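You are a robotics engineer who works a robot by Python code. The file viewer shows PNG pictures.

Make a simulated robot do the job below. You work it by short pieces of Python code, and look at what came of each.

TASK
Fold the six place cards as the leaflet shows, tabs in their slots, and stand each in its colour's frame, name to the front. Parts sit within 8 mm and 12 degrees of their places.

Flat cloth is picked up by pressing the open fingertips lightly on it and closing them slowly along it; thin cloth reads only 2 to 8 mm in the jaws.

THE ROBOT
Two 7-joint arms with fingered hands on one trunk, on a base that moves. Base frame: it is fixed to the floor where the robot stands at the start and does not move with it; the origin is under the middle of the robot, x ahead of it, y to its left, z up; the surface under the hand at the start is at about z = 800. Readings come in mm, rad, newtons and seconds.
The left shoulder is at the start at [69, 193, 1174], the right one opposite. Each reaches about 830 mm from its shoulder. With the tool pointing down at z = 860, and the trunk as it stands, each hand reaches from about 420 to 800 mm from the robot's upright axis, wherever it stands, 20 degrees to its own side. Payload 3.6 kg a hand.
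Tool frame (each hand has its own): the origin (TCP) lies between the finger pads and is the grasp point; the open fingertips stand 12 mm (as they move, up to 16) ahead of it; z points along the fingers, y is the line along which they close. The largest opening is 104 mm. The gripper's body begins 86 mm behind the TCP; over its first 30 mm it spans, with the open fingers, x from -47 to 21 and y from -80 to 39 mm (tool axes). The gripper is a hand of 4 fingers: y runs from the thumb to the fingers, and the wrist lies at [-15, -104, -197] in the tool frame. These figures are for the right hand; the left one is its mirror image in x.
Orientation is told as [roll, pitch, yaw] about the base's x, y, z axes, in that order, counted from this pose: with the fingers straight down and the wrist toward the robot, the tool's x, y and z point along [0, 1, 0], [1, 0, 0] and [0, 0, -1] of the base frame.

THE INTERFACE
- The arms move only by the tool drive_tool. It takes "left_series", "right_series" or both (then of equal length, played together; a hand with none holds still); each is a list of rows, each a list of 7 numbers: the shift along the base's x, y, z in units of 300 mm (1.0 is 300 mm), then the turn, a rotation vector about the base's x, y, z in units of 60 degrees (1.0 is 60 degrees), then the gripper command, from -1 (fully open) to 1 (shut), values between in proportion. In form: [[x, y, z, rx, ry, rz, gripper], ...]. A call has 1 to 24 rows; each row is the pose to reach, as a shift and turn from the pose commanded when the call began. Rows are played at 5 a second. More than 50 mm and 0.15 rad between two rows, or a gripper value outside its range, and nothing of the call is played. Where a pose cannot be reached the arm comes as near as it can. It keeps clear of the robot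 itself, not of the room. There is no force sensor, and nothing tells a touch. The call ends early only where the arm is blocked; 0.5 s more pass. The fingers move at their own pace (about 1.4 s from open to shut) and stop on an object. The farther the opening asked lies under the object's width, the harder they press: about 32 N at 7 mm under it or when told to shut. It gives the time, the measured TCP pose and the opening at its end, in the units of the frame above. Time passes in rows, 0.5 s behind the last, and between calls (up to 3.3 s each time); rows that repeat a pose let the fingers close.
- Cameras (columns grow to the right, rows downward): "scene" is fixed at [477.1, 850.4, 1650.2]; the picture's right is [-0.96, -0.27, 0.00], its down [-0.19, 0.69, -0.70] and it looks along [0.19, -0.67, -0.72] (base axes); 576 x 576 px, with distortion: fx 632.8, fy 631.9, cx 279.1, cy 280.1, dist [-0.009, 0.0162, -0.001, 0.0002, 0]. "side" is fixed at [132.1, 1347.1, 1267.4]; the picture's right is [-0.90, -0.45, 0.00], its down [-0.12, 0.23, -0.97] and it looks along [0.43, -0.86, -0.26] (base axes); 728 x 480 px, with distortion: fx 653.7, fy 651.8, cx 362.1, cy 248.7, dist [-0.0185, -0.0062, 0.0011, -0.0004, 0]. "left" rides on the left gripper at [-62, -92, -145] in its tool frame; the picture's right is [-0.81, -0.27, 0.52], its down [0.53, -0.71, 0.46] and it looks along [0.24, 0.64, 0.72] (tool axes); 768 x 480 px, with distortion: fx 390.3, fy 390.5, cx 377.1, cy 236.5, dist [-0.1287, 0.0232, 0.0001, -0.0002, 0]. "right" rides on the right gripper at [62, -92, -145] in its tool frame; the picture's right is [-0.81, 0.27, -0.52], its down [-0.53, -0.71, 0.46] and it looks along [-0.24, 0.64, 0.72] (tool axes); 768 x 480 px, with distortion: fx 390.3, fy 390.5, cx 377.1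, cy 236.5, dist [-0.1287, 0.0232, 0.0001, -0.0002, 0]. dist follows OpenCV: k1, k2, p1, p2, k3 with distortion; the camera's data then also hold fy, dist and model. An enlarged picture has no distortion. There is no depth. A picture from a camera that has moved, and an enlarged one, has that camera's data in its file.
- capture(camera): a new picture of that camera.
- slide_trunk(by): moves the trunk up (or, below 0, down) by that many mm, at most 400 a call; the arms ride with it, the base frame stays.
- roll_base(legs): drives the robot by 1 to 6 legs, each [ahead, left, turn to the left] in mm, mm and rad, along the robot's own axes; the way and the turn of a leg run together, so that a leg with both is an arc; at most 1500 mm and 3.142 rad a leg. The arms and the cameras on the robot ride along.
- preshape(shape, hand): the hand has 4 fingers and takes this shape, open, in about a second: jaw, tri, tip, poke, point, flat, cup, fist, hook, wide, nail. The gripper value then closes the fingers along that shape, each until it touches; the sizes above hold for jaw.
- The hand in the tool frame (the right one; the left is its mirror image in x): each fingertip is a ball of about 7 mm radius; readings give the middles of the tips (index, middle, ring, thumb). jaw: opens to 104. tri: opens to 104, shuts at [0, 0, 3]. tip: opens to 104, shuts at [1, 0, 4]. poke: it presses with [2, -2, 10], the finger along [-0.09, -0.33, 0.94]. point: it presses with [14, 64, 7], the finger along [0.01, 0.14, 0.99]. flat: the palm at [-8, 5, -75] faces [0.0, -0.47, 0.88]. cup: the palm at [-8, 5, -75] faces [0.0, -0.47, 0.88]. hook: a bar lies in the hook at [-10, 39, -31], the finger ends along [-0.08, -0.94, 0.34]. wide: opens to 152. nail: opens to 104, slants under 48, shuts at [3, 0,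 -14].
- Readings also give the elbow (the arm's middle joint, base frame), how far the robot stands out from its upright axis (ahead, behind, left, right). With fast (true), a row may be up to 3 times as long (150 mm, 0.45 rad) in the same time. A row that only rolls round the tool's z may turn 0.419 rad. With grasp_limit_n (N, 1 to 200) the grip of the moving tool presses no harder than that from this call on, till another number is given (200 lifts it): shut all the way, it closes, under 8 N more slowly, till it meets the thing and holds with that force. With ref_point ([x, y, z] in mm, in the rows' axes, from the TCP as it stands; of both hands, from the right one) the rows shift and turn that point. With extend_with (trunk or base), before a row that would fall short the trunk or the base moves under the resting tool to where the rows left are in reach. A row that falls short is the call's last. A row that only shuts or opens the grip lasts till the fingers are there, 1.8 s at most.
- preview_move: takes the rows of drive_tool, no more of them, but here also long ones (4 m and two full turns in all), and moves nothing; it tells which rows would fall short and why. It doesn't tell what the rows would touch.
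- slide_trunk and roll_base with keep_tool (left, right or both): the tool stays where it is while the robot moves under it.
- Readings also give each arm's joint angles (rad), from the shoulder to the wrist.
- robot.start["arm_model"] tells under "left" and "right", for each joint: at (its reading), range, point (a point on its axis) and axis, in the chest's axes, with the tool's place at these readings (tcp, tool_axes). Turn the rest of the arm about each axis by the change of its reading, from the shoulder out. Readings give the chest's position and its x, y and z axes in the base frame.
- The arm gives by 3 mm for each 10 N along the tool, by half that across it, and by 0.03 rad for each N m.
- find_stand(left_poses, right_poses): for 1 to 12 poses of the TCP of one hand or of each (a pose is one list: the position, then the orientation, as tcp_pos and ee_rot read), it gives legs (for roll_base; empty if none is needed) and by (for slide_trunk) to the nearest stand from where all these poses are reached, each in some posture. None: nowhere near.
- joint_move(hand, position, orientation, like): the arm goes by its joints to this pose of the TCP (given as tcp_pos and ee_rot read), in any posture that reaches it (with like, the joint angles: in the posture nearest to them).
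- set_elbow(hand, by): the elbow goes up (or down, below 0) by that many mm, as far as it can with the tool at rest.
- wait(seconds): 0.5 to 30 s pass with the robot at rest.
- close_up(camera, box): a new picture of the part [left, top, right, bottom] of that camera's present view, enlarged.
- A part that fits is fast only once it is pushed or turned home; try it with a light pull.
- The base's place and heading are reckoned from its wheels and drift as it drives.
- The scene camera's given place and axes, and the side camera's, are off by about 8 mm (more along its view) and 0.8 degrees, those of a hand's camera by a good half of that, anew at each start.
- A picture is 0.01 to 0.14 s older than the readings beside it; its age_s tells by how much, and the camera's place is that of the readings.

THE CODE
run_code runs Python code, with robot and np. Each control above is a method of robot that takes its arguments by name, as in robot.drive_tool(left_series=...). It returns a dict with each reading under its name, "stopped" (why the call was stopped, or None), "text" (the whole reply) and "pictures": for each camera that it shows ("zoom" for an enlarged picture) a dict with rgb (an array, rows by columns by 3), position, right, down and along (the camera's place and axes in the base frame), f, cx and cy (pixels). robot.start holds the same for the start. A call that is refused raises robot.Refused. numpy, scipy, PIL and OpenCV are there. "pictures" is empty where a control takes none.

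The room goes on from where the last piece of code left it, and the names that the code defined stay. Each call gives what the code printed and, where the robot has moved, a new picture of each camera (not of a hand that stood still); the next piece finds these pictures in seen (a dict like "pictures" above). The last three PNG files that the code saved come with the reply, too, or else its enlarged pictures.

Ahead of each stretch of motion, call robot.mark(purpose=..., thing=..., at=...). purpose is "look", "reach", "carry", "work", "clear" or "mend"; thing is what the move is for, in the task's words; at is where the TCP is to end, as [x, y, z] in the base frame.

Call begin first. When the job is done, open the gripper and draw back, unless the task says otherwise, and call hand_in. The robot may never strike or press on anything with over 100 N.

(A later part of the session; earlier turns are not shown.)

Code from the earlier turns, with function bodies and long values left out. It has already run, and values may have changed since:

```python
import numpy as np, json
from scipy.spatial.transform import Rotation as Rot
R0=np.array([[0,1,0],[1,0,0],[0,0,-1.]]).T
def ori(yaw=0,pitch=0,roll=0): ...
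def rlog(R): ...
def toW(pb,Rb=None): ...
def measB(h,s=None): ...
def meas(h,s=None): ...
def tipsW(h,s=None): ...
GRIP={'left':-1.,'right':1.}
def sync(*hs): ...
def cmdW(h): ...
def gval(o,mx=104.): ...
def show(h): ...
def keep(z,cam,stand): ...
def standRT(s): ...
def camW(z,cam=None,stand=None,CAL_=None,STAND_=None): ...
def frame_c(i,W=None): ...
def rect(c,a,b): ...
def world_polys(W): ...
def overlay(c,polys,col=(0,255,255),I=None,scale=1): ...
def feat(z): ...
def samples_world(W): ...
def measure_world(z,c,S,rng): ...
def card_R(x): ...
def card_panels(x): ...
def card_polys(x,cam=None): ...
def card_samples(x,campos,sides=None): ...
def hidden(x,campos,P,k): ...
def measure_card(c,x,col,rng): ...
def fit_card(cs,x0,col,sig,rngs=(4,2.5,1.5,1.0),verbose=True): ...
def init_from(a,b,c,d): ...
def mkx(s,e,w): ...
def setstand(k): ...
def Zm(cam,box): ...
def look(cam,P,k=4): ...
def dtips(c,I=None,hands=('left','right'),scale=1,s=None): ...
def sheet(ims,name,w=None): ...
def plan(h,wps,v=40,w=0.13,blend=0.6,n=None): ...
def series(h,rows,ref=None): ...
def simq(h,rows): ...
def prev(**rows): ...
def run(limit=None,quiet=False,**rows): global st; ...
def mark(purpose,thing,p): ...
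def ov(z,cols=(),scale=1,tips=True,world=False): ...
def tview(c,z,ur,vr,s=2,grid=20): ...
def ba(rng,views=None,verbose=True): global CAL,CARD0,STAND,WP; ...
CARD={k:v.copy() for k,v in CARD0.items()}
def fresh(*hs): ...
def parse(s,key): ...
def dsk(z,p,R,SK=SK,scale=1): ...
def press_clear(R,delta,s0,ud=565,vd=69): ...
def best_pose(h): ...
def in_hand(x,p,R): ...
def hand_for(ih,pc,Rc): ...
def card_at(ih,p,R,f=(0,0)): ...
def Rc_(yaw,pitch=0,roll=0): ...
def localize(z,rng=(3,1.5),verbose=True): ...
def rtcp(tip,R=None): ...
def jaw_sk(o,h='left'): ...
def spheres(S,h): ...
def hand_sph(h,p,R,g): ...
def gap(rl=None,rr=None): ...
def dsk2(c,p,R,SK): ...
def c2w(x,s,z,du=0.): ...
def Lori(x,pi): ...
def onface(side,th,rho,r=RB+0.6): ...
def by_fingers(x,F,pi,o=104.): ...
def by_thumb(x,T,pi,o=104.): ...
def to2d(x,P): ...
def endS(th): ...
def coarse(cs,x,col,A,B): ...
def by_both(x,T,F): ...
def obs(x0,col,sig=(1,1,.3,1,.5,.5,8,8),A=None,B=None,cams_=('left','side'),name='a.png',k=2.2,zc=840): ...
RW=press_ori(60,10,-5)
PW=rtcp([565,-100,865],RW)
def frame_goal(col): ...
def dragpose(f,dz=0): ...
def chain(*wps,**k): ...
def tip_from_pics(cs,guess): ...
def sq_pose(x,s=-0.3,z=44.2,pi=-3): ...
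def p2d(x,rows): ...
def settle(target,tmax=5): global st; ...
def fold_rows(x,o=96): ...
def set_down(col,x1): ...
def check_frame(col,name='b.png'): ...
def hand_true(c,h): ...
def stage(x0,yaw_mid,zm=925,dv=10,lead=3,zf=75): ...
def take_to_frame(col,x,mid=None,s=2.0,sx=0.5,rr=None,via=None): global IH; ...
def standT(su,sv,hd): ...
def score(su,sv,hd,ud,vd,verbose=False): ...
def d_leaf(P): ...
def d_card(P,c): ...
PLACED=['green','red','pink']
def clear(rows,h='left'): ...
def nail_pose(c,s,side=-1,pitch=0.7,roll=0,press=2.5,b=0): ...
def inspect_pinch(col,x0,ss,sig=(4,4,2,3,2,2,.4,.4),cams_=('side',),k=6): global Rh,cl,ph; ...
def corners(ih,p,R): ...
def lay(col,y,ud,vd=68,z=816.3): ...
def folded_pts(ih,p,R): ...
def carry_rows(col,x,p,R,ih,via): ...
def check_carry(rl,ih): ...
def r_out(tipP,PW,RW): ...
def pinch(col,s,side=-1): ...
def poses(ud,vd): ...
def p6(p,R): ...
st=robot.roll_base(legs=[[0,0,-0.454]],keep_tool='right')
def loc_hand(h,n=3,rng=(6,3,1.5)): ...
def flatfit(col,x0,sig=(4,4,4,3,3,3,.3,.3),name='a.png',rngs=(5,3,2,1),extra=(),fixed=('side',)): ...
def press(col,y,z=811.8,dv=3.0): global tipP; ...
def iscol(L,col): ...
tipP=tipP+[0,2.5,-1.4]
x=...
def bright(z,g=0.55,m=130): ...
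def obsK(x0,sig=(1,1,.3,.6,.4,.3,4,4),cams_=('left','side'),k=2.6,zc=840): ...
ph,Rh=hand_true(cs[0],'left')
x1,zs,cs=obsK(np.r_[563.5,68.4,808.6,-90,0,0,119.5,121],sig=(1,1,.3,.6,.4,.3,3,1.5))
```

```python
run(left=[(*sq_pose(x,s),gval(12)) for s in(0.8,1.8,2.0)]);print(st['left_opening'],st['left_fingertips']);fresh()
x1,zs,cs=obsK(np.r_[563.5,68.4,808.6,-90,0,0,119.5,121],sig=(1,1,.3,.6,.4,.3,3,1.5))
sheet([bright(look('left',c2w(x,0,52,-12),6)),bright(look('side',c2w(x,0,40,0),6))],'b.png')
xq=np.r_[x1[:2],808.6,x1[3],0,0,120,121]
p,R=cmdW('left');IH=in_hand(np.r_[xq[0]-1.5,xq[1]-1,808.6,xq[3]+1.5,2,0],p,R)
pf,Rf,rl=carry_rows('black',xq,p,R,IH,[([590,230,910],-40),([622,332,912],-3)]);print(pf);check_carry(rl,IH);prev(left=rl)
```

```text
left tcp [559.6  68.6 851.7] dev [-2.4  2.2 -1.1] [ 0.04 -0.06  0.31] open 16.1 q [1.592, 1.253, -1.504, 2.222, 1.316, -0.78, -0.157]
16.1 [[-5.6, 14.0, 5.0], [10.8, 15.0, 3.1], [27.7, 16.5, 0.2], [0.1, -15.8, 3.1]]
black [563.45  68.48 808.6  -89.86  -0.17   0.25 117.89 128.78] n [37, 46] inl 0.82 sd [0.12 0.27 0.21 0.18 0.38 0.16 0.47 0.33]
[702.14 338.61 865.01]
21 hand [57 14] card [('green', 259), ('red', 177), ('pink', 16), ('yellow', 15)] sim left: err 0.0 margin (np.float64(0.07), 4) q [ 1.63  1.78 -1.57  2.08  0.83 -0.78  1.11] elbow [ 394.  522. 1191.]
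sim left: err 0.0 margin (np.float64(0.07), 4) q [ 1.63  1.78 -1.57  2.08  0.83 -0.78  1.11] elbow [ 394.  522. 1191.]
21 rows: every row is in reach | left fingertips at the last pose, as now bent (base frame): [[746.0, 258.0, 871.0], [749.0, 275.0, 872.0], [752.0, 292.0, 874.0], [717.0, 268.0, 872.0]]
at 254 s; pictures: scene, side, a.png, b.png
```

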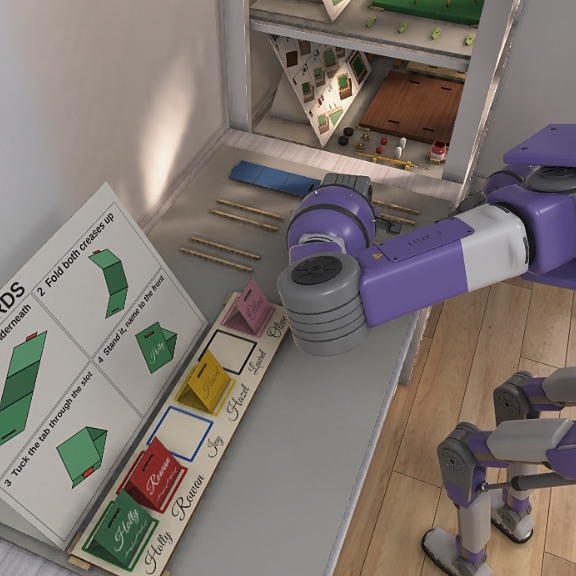

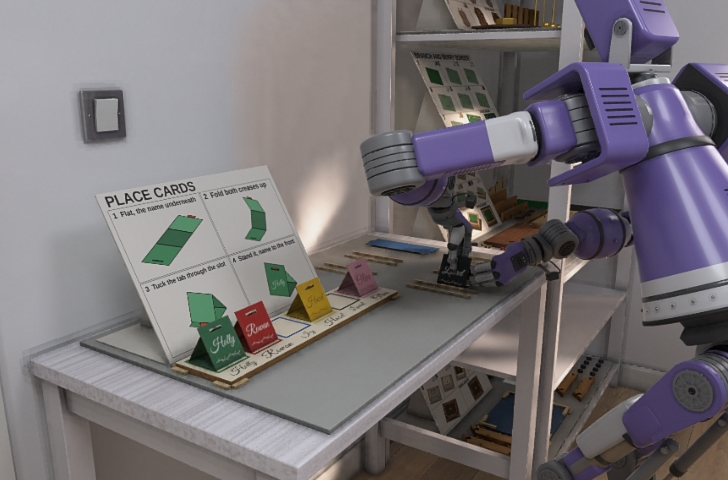

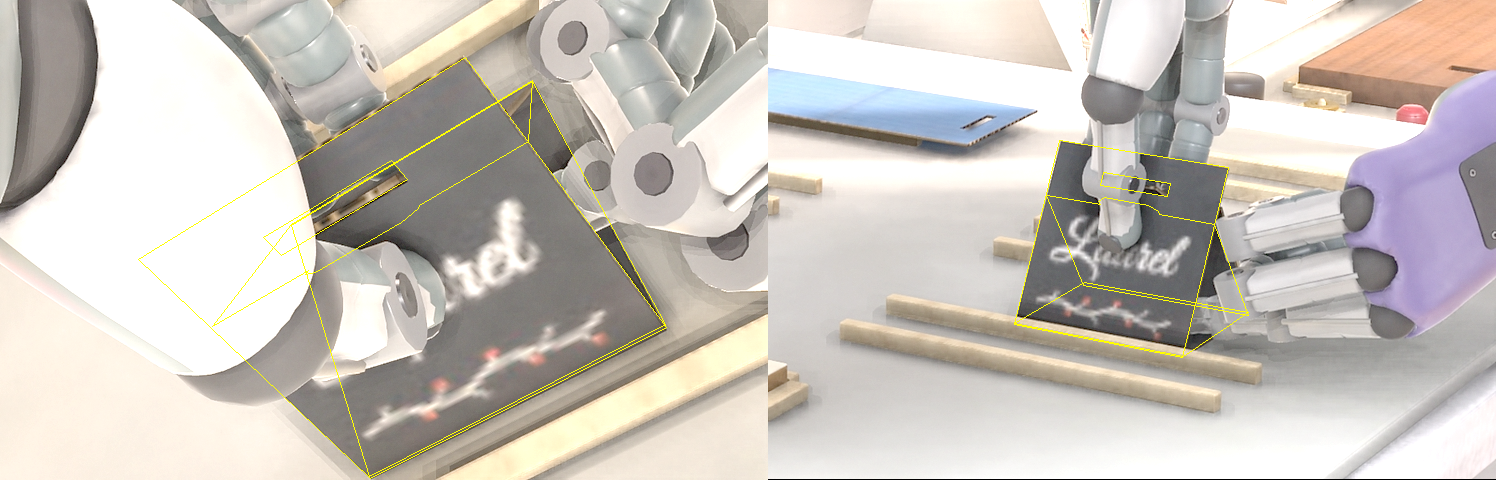

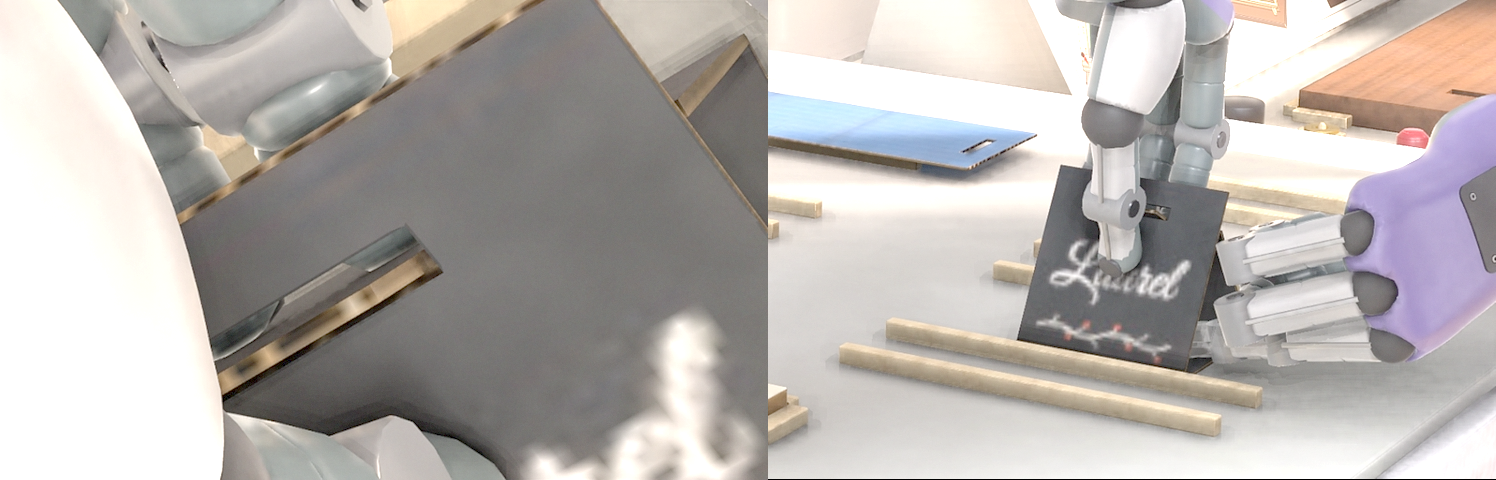

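```python
run(left=[(*sq_pose(x,1.5),gval(27))]);print(st['left_opening'],st['left_fingertips'])
if st['left_opening']<24: st=robot.wait(seconds=0.5);print(st['left_opening'],st['left_fingertips'])
fresh()
x1,zs,cs=obsK(np.r_[563.5,68.4,808.6,-90,0,0,118,121],sig=(1,1,.3,.6,.4,.3,3,0.5))
sheet([bright(look('left',c2w(x,0,52,-12),6)),bright(look('side',c2w(x,0,40,0),6))],'b.png')
sheet([bright(look('side',CARD[k][:3]+[0,0,45],12),0.8,200) for k in('red','green')],'c.png')
```

```text
left tcp [558.3  67.1 852.9] dev [-3.7  0.2  0.1] [-0.02 -0.23  0.13] open 25.4 q [1.59, 1.251, -1.503, 2.225, 1.311, -0.78, -0.15]
25.4 [[-5.7, 20.2, 3.8], [11.1, 19.8, 4.3], [28.5, 21.1, -0.4], [0.2, -22.5, 2.4]]
black [563.39  68.83 808.64 -89.98  -0.22   0.19 118.01 123.84] n [30, 44] inl 0.78 sd [0.11 0.3  0.24 0.18 0.43 0.15 0.5  0.37]
at 256 s; pictures: scene, left, side, a.png, b.png, c.png
```

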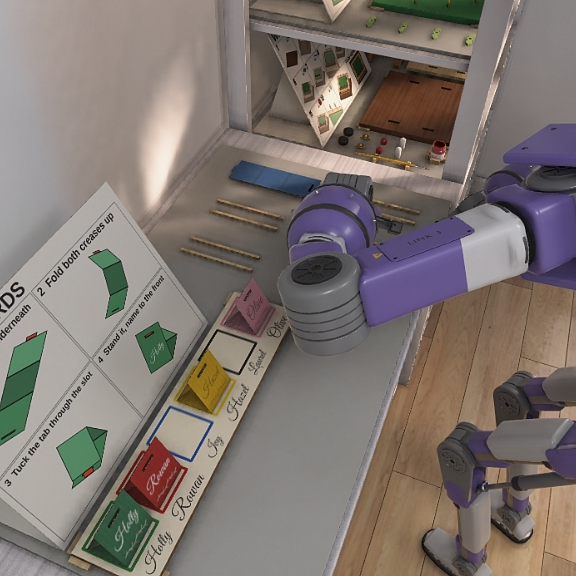

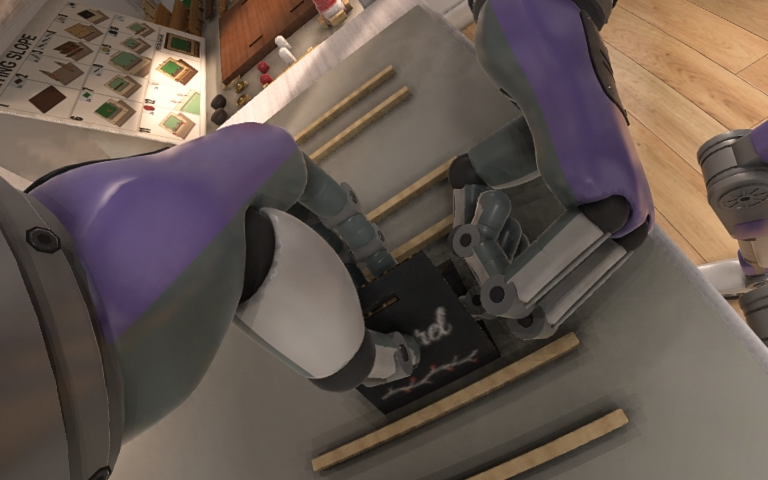

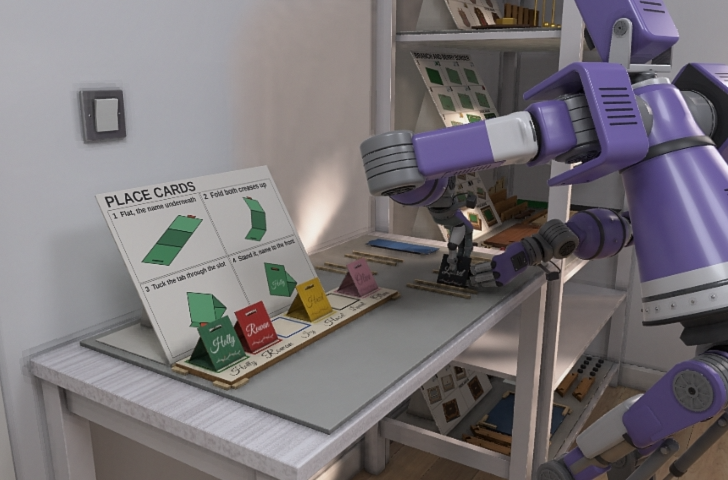

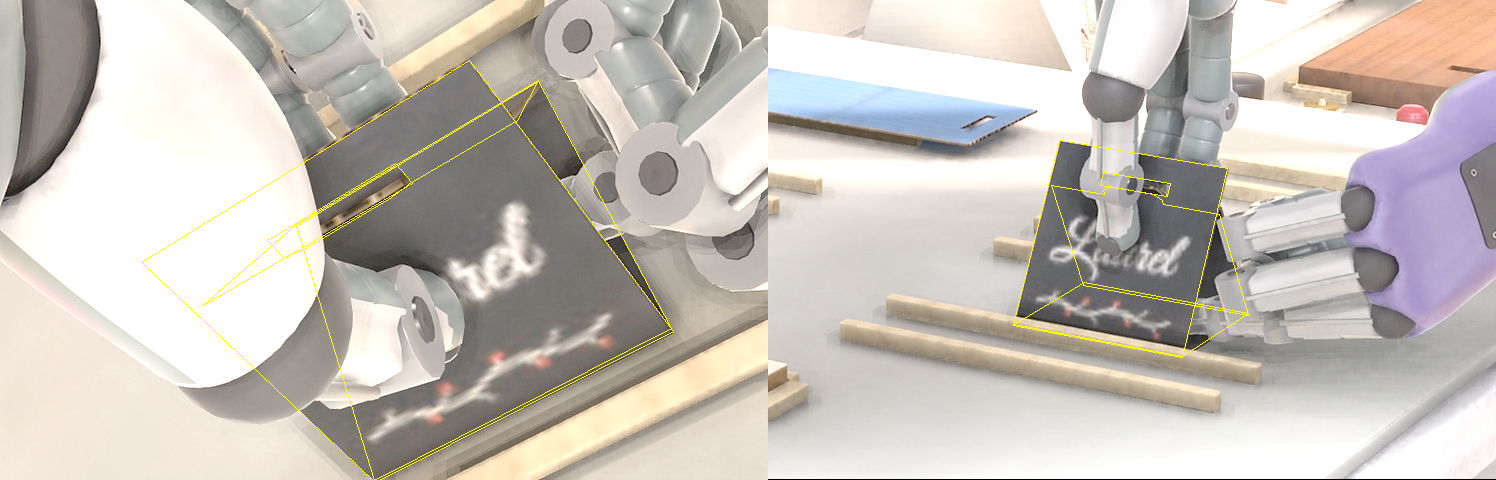

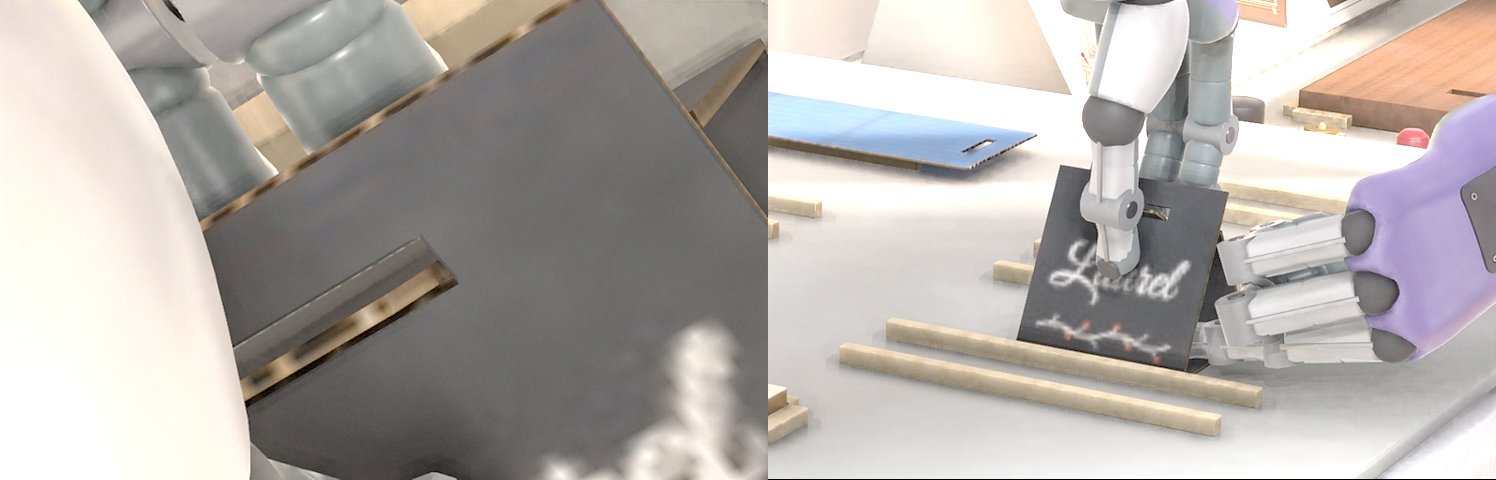

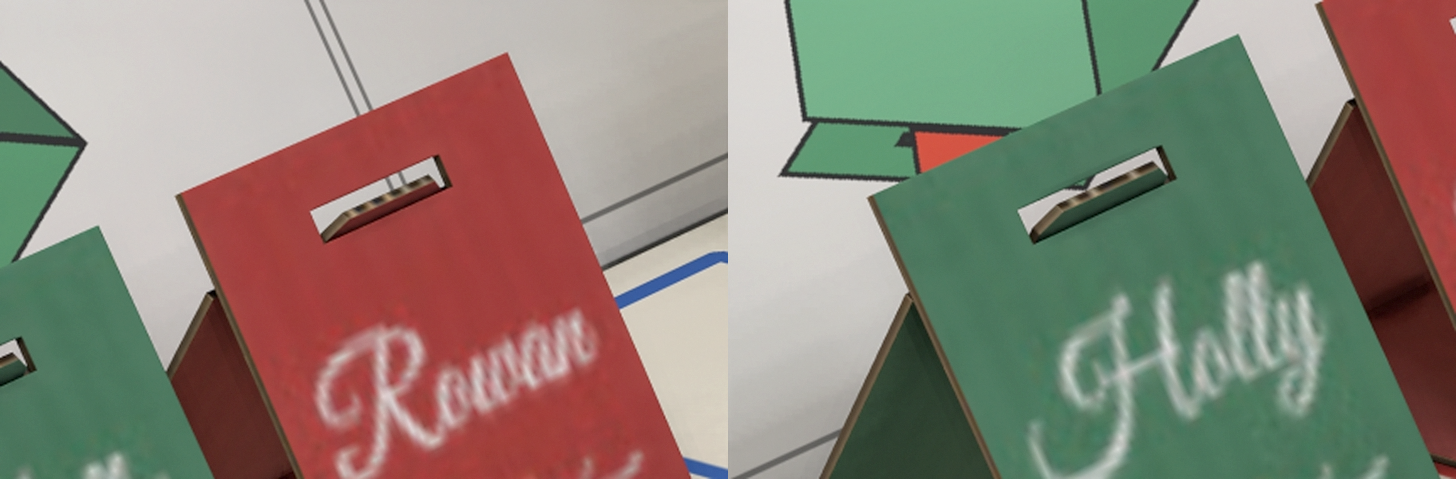

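```python
def carry_rows2(col,p,R,ih,via):
    pf,Rf=hand_for(ih,frame_goal(col),Rc_(0))
    return pf,Rf,plan('left',[(p+[0,0,25],None,None,12),(p+[10,30,55],ori(-82,-3),None,30)]+[(np.array(m,float),ori(ya,-3),None) for m,ya in via]+[(pf+[-8,0,76],Rf,None),(pf+[-2,0,40],Rf,None,25),(pf+[0,0,11],Rf,None,14)],v=40,w=0.12)
p,R=sq_pose(x,1.2);IH=in_hand(np.r_[xq[0]-0.5,xq[1]-0.5,808.6,xq[3]+1.0,2,0],p,R)
g0=GRIP['left'];GRIP['left']=gval(12)
for via in([([630,210,950],-48)],[([650,220,952],-45)]):
    pf,Rf,rl=carry_rows2('black',p,R,IH,via);print(pf);check_carry(rl,IH)
    print([int(d_card(folded_pts(IH,*r[:2]),CARD['pink']).min()) for r in rl])
GRIP['left']=g0
rr=r_out(tipP,PW,RW);print(simq('right',rr),min(gap([rl[0]]*6+rl,rr)))
```

```text
[701.82 337.63 865.  ]
21 hand [57 15] card [('green', 259), ('red', 177), ('pink', 15), ('yellow', 14)] sim left: err 0.0 margin (np.float64(0.19), 4) q [ 1.61  1.78 -1.56  2.08  0.82 -0.79  1.13] elbow [ 395.  521. 1192.]
[145, 144, 141, 128, 111, 95, 83, 68, 49, 36, 29, 23, 19, 18, 15, 16, 18, 15, 19, 16, 16]
[701.82 337.63 865.  ]
21 hand [57 15] card [('green', 259), ('red', 177), ('pink', 15), ('yellow', 14)] sim left: err 0.0 margin (np.float64(0.2), 4) q [ 1.61  1.78 -1.55  2.08  0.82 -0.79  1.13] elbow [ 395.  521. 1192.]
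[145, 144, 141, 128, 110, 92, 77, 60, 39, 26, 23, 20, 19, 17, 15, 17, 18, 15, 19, 16, 16]
sim right: err 0.0 margin (np.float64(0.32), 4) q [ 1.64  0.84 -1.75  2.04  0.85 -0.15 -1.02] elbow [ 210. -401. 1080.] 29
at 256 s; pictures: none, as the robot has not moved
```

```python
mark('reach','black place card (folded)',p)
run(left=[(p,R,gval(12))],quiet=True);print(st['left_opening'],st['left_fingertips'])
if st['left_opening']>18: settle(16)
pf,Rf=hand_for(IH,frame_goal('black'),Rc_(0))
rl=plan('left',[(p+[0,0,25],None,None,12),(p+[10,30,55],ori(-82,-3),None,30),([630,210,956],ori(-48,-3),None),(pf+[-8,0,84],Rf,None),(pf+[-2,0,44],Rf,None,25),(pf+[0,0,13],Rf,None,14)],v=40,w=0.12)
check_carry(rl,IH);rl=[(p,R,GRIP['left'])]*6+rl
mark('carry','black place card',pf)
run(left=rl,right=rr);fresh();print(st['left_fingertips'])
x1,zs,cs=obsK(card_at(IH,*cmdW('left'),f=(118,122.3)),sig=(4,4,3,3,3,3,.3,.3),k=1.6,zc=850)
sheet([look('scene',x1[:3]+[0,0,30],5),look('side',x1[:3]+[0,0,30],5)],'b.png')
```

```text
15.3 [[-6.0, 11.5, 3.6], [10.9, 13.8, 3.4], [27.7, 10.1, 0.8], [0.6, -16.8, 3.0]]
21 hand [58 15] card [('green', 259), ('red', 177), ('pink', 15), ('yellow', 14)] sim left: err 0.0 margin (np.float64(0.19), 4) q [ 1.61  1.78 -1.55  2.09  0.83 -0.79  1.12] elbow [ 395.  522. 1192.]
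left tcp [698.2 338.5 877. ] dev [-3.6  0.9 -1. ] [-0.22 -0.14  0.03] open 11.9 q [1.663, 1.801, -1.583, 2.112, 0.831, -0.801, 1.119]
right tcp [ 564.2 -104.3  870.7] dev [ 0.5 -3.6  1.9] [0.09 0.   0.09] open 0.1 q [1.7, 0.852, -1.791, 2.053, 0.833, -0.134, -0.976]
[[-5.9, 12.4, 4.2], [11.0, 13.4, 4.0], [26.9, 13.0, 0.1], [0.2, -14.5, 3.5]]
black [699.59 341.37 832.01   2.98  -0.95   2.77 118.   122.3 ] n [6, 2] inl 0.75 sd [3.59 6.12 2.91 4.21 3.2  5.13 0.3  0.3 ]
at 263 s; pictures: scene, right, left, side, a.png, b.png
```

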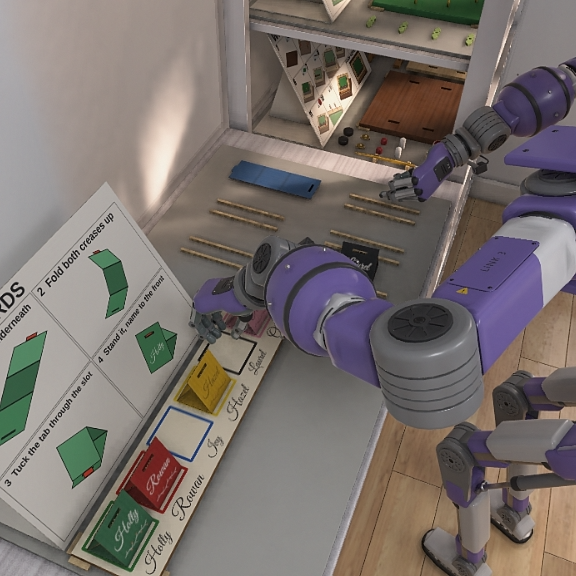

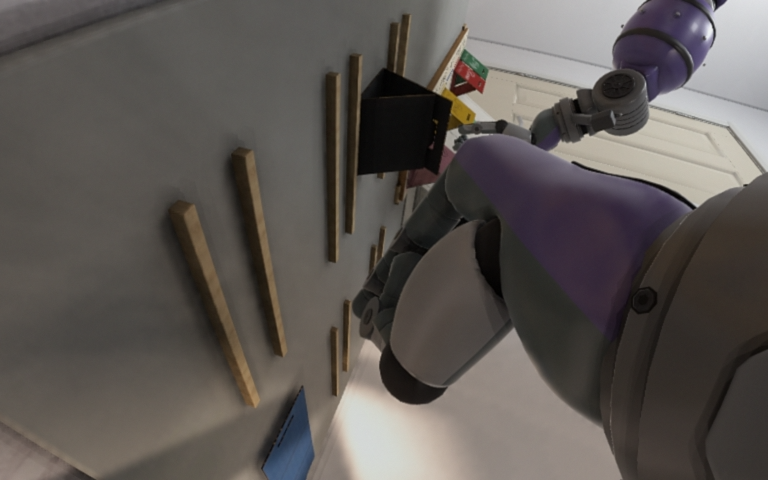

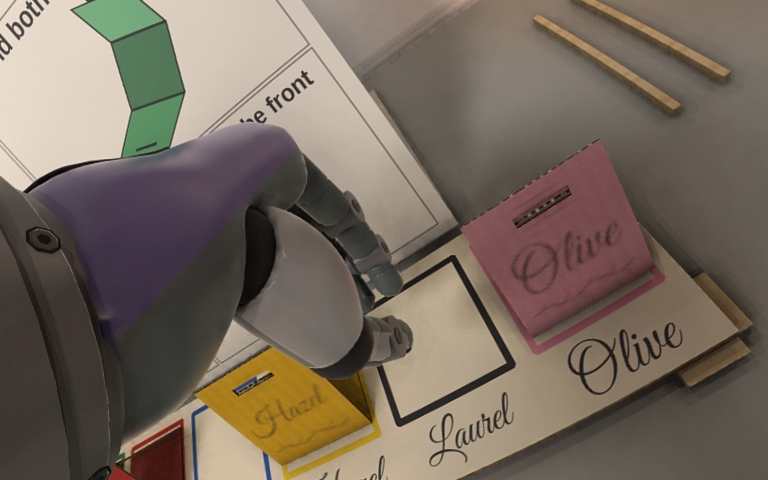

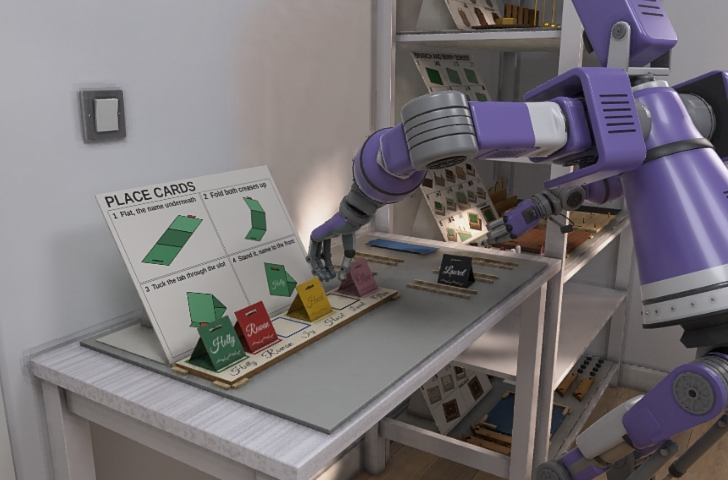

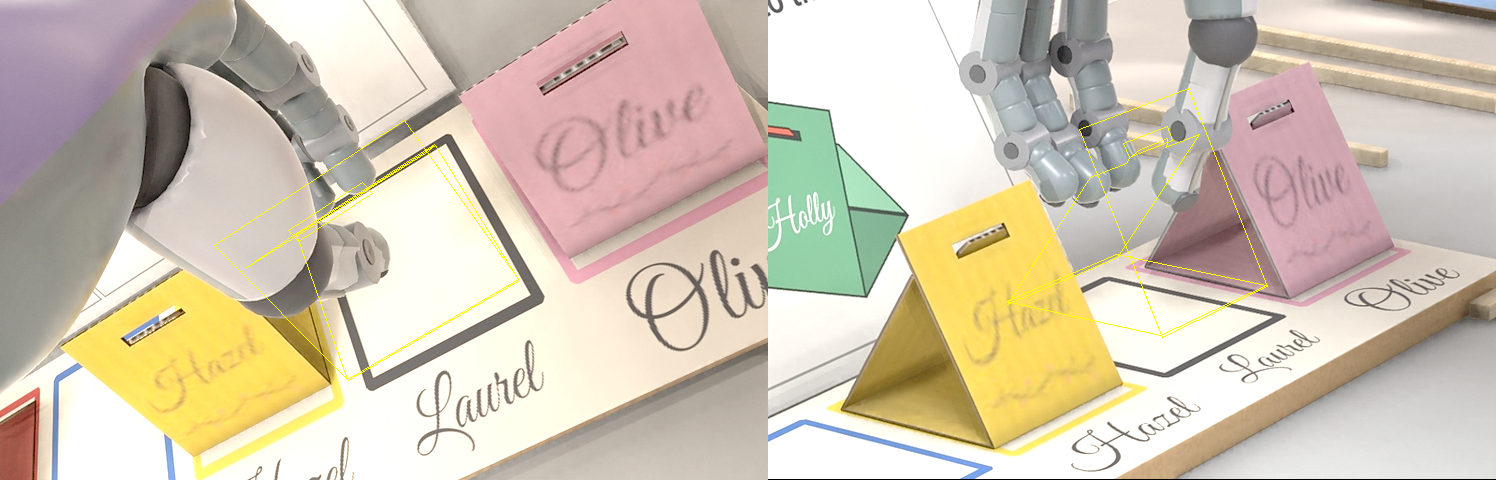

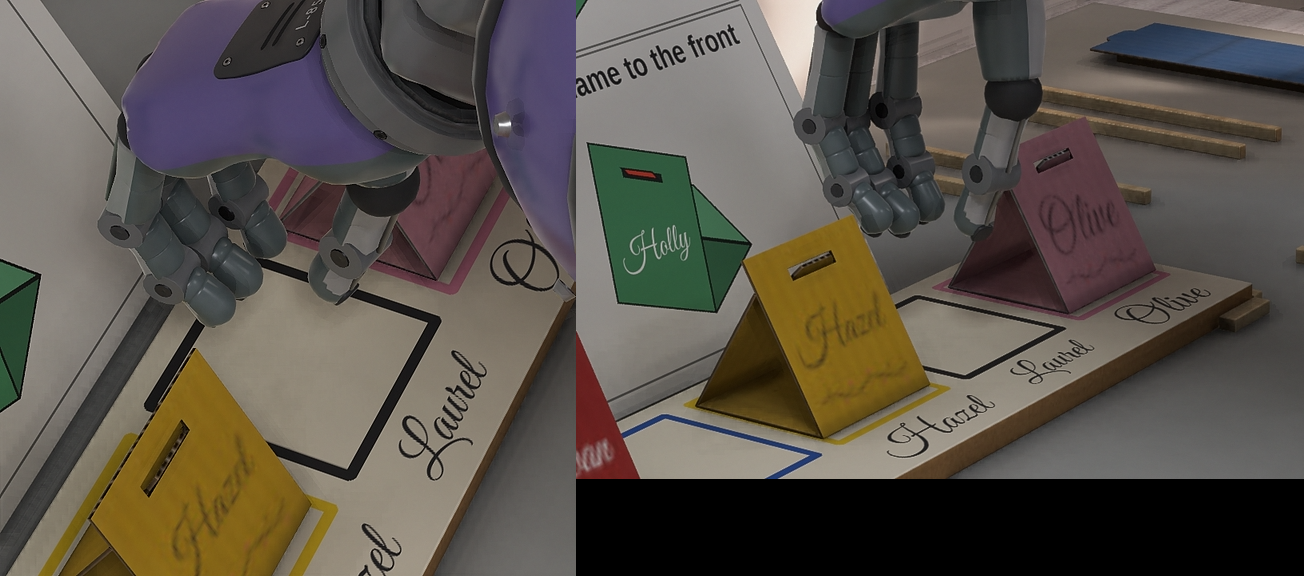

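```python
zs=[look('side',[563,68,835],6),look('scene',[563,68,835],6)];cs=[camW(z) for z in zs]
zr=look('right',[563,68,835],2.5);c=camW(zr);l=localize(Zm('right',[0,0,768,480]))
for kk in('position','right','down','along'): c[kk]=l[kk]
cs.append(c)
for x0 in([563,68,808.6,-90],[560,68,808.6,-86],[566,72,808.6,-94]):
    xb=fit_card(cs,np.r_[x0,0,0,118,122.3],'black',(5,5,.5,5,1,1,1,1),rngs=(7,5,3,2,1))
sheet([overlay(bright(c,0.7,160),card_polys(xb,c),(255,255,0)) for c in cs],'a.png')
sheet([bright(look('side',[563,68,850],10),0.7,160),bright(look('right',[563,68,850],6),0.6,110)],'b.png')
```

```text
localize right 176 [-1.2 -1.7  0.9] [ 0.   -0.01 -0.  ]
black [563.    68.28 809.73 -86.04  -0.03   0.15 118.93 122.54] n [63, 50, 62] inl 0.79 sd [0.08 0.17 0.15 0.24 0.32 0.13 0.33 0.27]
black [562.99  68.27 809.76 -85.98  -0.11   0.14 119.02 122.57] n [63, 50, 61] inl 0.78 sd [0.08 0.17 0.14 0.24 0.28 0.13 0.3  0.21]
black [562.99  68.27 809.76 -85.97  -0.11   0.14 119.01 122.6 ] n [63, 50, 61] inl 0.78 sd [0.08 0.17 0.14 0.24 0.28 0.13 0.3  0.19]
at 263 s; pictures: b.png
```

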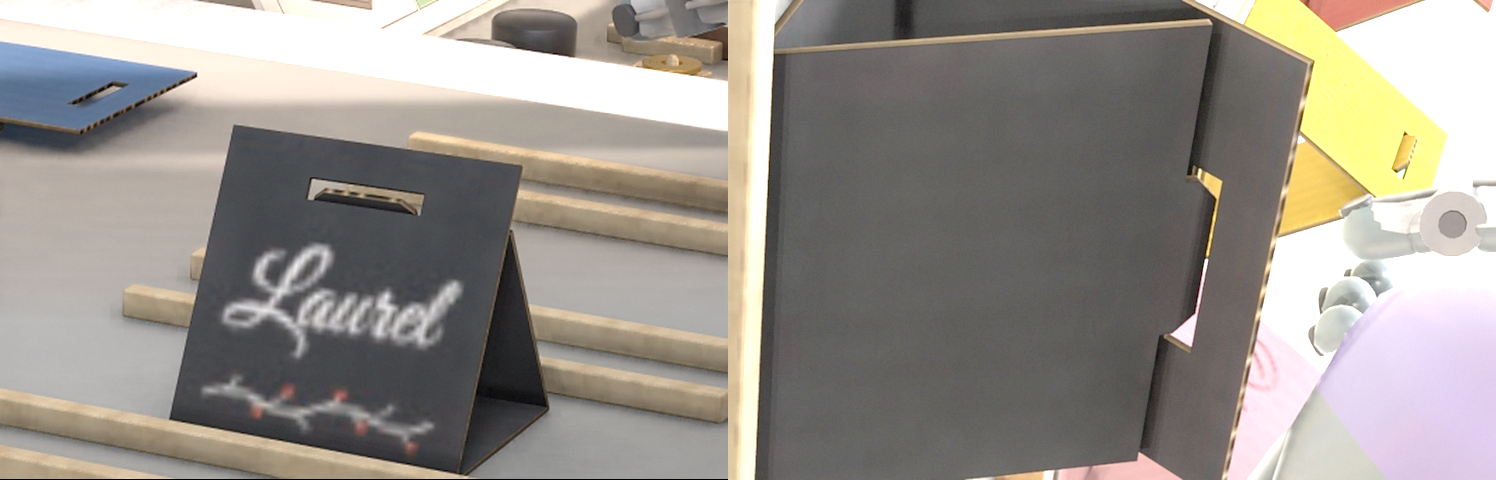

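```python
xb[2]=808.6;xb[4:6]=0
p0,R0_=cmdW('left');p,R=sq_pose(xb,-0.3,43.2)
p=p+[1.5,0,0]
rl=plan('left',[(p0+[-4,0,36],R0_,gval(24),25),([640,240,935],ori(-35,-3),gval(46)),(p+[6,20,70],ori(-80,-3),None),(p+[0,0,38],R,None,25),(p,R,None,14)],v=42,w=0.13)
CARD['black']=xb.copy();PLACED.append('black');print(len(rl),clear(rl),simq('left',rl),min(gap(rl)));PLACED.pop()
mark('mend','black place card (slipped out of the pinch)',p)
run(left=rl);fresh()
xb2,zs,cs=obsK(xb,sig=(2,2,.3,2,.4,.3,1,.3));ph,Rh=hand_true(cs[0],'left');print(ph-cmdW('left')[0],(ph-xb2[:3])@Rc_(xb2[3]))
```

```text
19 [(61, 16), (71, 23), (81, 34), (91, 27), (99, 32), (110, 40), (124, 47), (143, 53), (165, 64), (190, 79), (216, 59), (244, 46), (263, 40), (270, 29), (264, 12), (258, 0), (252, -4), (247, -6), (246, -8)] sim left: err 0.0 margin (np.float64(0.14), 4) q [ 1.53  1.27 -1.42  2.25  1.26 -0.81 -0.06] elbow [ 513.  440. 1113.] 79
left tcp [559.9  68.5 850.4] dev [-3.1  0.  -1.4] [-0.02 -0.    0.33] open 45.0 q [1.651, 1.269, -1.56, 2.255, 1.248, -0.768, -0.023]
black [564.32  64.12 807.17 -86.23   0.07   0.23 115.14 122.75] n [29, 56] inl 0.85 sd [0.12 0.44 0.19 0.23 0.27 0.17 0.45 0.39]
[-0.63 -1.09 -0.54] [-3.37 -1.76 44.09]
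at 268 s; pictures: scene, left, side, a.png
```

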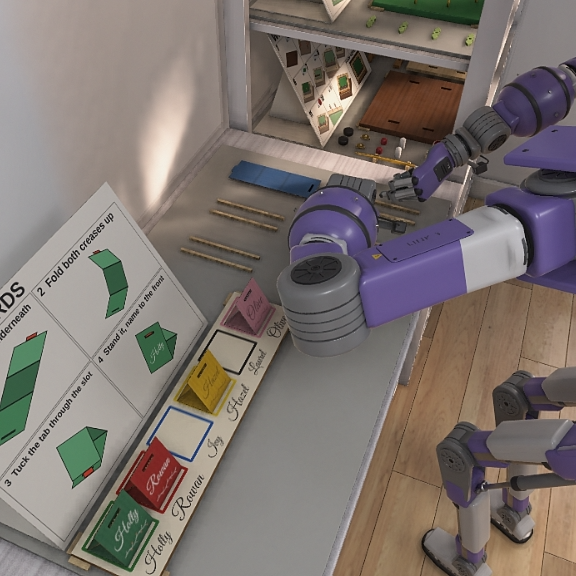

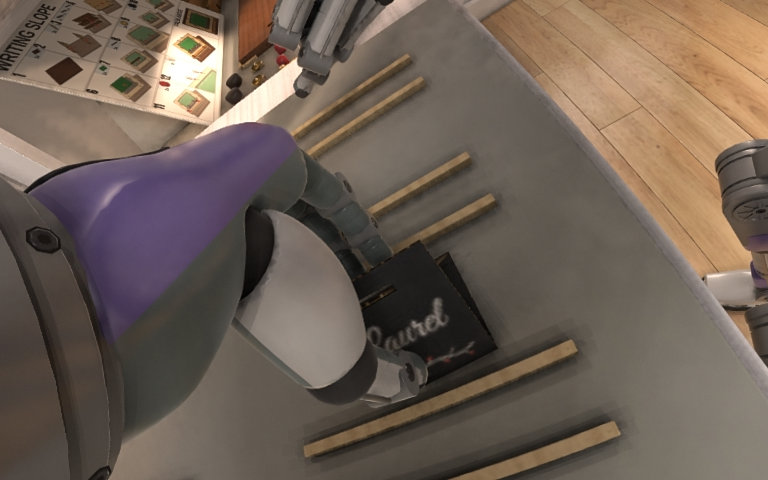

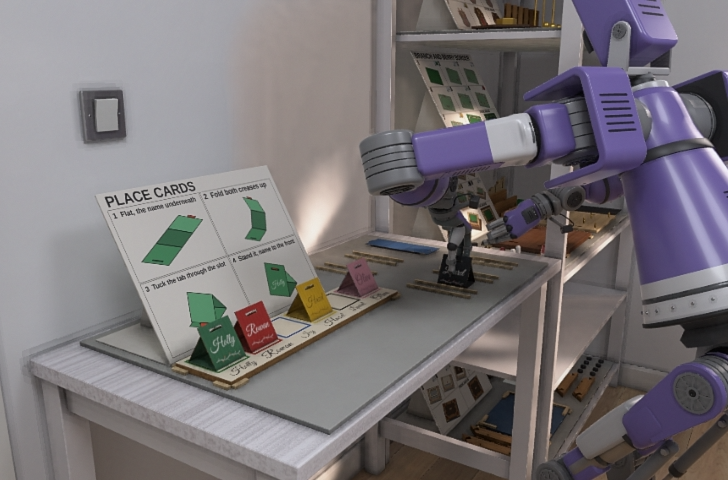

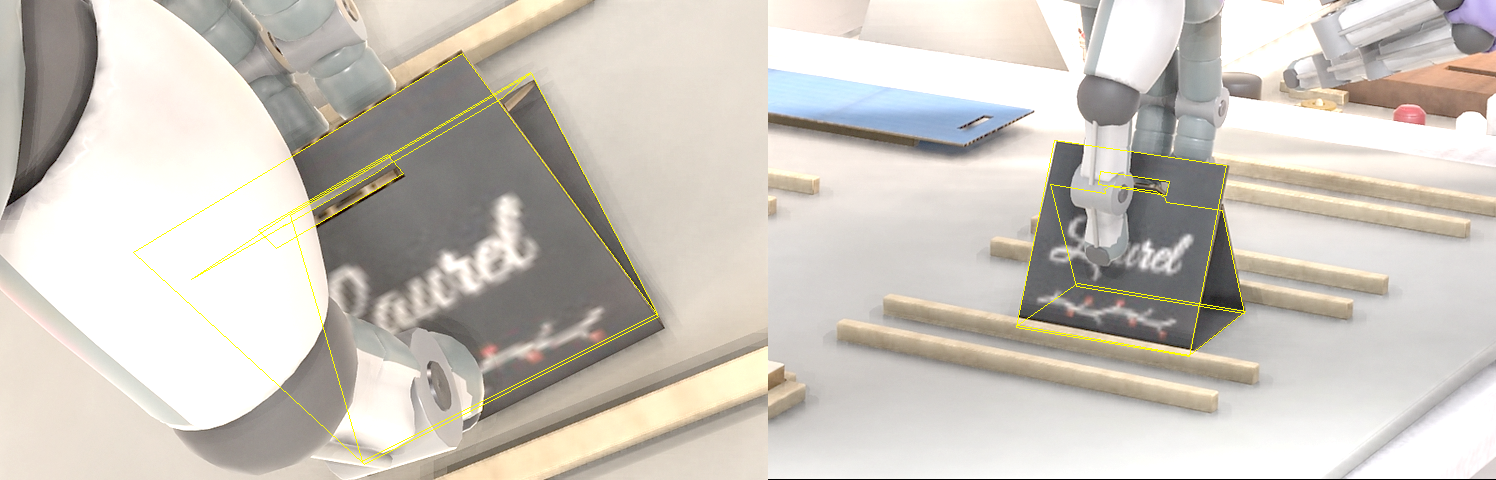

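```python
run(left=[(p,R,gval(5))],limit=8);print(st['left_fingertips'])
if st['left_opening']>19: settle(17)
mark('carry','black place card',pf)
run(left=plan('left',[(p+[0,0,14],R,None,6)]));print(st['left_fingertips']);fresh()
x0=xb.copy();x0[2]+=14
zs=[look('side',x0[:3]+[0,0,25],6)];cs=[camW(z) for z in zs]
for h,k in(('right',2.5),('left',2.2)):
    zr=look(h,x0[:3]+[0,0,25],k);c=camW(zr);l=localize(Zm(h,[0,0,768,480]))
    for kk in('position','right','down','along'): c[kk]=l[kk]
    cs.append(c)
x1=fit_card(cs,np.r_[x0[:6],118.5,122.3],'black',(3,3,3,4,4,3,.3,.3),rngs=(5,3,2,1))
sheet([overlay(bright(c,0.7,160),card_polys(x1,c),(255,255,0)) for c in cs],'a.png',2000)
```

```text
left tcp [559.9  68.5 850.9] dev [-3.1  0.  -0.9] [ 0.1  -0.05  0.33] open 17.2 q [1.651, 1.269, -1.56, 2.257, 1.248, -0.768, -0.023]
[[-6.3, 14.1, 3.6], [11.3, 13.9, 4.0], [28.0, 10.0, 0.9], [-0.1, -16.5, 2.5]]
left tcp [560.3  68.4 863.4] dev [-2.7 -0.  -2.4] [0.14 0.13 0.28] open 16.1 q [1.672, 1.279, -1.541, 2.276, 1.276, -0.796, -0.019]
[[-6.1, 12.8, 3.0], [10.5, 11.6, 3.0], [27.4, 8.7, -0.1], [1.2, -14.7, 1.6]]
localize right 178 [-1.3 -2.   1.2] [ 0.03 -0.01  0.07]
localize left 66 [ 1.8 -0.5 -0.7] [-0.21 -0.    0.09]
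black [561.84  72.3  819.2  -80.87   4.63  -0.26 118.69 122.56] n [56, 59, 35] inl 0.68 sd [0.1  0.24 0.11 0.2  0.25 0.17 0.26 0.28]
at 270 s; pictures: scene, left, side, a.png
```

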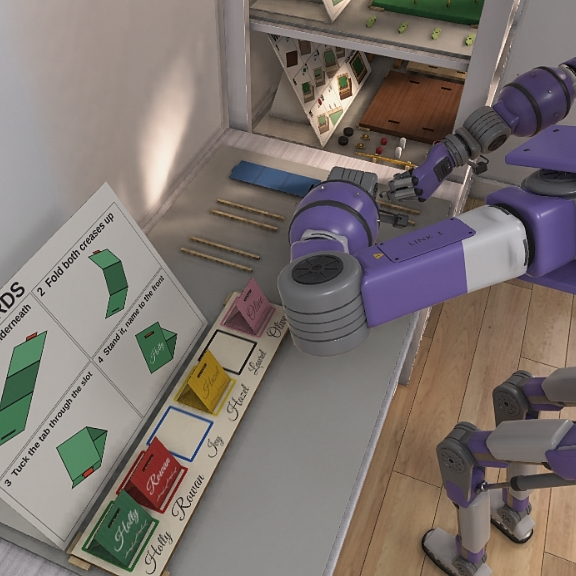

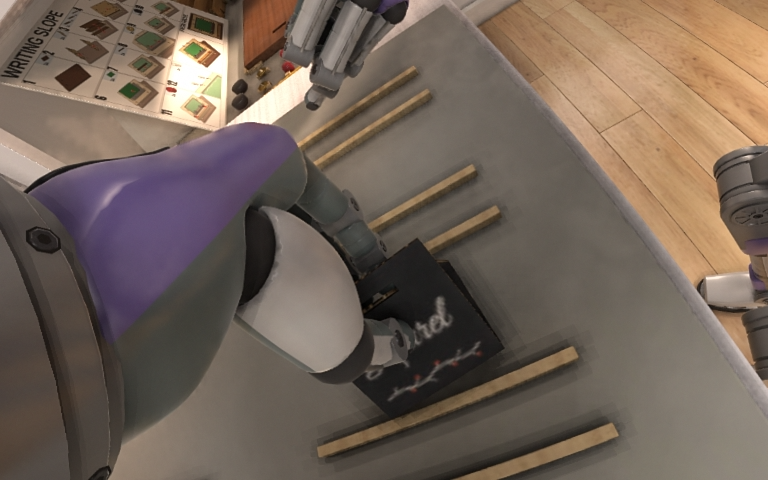

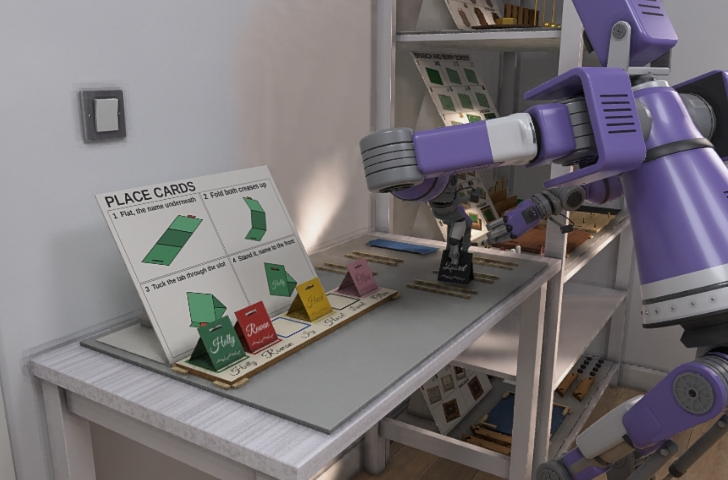

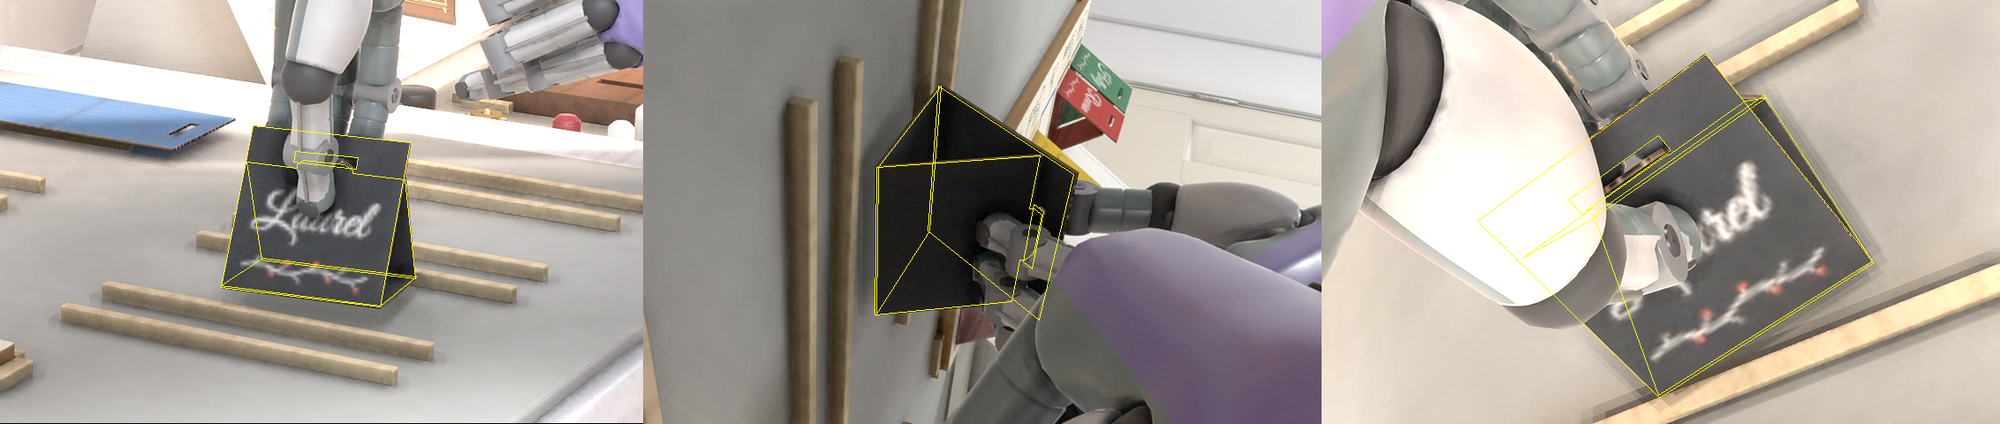

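```python
zA=look('left',x1[:3]+[0,0,25],2.2);c=camW(zA)
for kk in('position','right','down','along'): c[kk]=cs[2][kk]
print(np.abs(zA['rgb'].astype(float)-cs[2]['rgb']).mean())
p,R=cmdW('left');IH=in_hand(x1,p,R);pf,Rf=hand_for(IH,frame_goal('black'),Rc_(0));print(pf,Rot.from_matrix(Rf@R0.T).as_euler('ZYX',degrees=True))
Rm=lambda a:Rot.from_euler('z',a,degrees=True).as_matrix()@Rf
for via in([([590,190,892],-58),([622,322,894],-20),([655,pf[1],892],-2)],[([595,190,892],-62),([622,330,894],-25),([655,pf[1],892],-3)]):
    rl=plan('left',[(p+[3,10,16],None,None,14)]+[(np.array(m,float),Rm(a),None,v_) for (m,a),v_ in zip(via,(36,36,20))]+[(pf+[-10,0,18],Rf,None,20),(pf+[0,0,11],Rf,None,10)],v=36,w=0.11)
    check_carry(rl,IH);print([int(d_card(folded_pts(IH,*r[:2]),CARD['pink']).min()) for r in rl],min(folded_pts(IH,*r[:2])[:,2].min() for r in rl[3:]))
prev(left=rl)
```

```text
24.609925672743056
[702.79 338.84 867.57] [-5.11 -1.59  0.68]
19 hand [60 14] card [('green', 259), ('red', 177), ('pink', 13), ('yellow', 14)] sim left: err 0.0 margin (np.float64(0.15), 4) q [ 1.77  1.82 -1.69  2.11  0.8  -0.75  1.05] elbow [ 384.  527. 1182.]
[139, 132, 113, 92, 78, 60, 42, 36, 32, 29, 37, 37, 30, 17, 13, 17, 15, 15, 16] 831.7974611530221
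19 hand [60 14] card [('green', 259), ('red', 177), ('pink', 13), ('yellow', 14)] sim left: err 0.0 margin (np.float64(0.19), 4) q [ 1.79  1.82 -1.7   2.11  0.8  -0.76  1.04] elbow [ 383.  527. 1181.]
[139, 131, 109, 84, 66, 48, 35, 31, 28, 31, 39, 39, 27, 17, 13, 17, 15, 15, 16] 831.7974611530221
sim left: err 0.0 margin (np.float64(0.19), 4) q [ 1.79  1.82 -1.7   2.11  0.8  -0.76  1.04] elbow [ 383.  527. 1181.]
19 rows: every row is in reach | left fingertips at the last pose, as now bent (base frame): [[745.0, 258.0, 875.0], [747.0, 275.0, 875.0], [747.0, 292.0, 878.0], [719.0, 269.0, 875.0]]
at 270 s; pictures: scene, side, 1160_zoom.png
```

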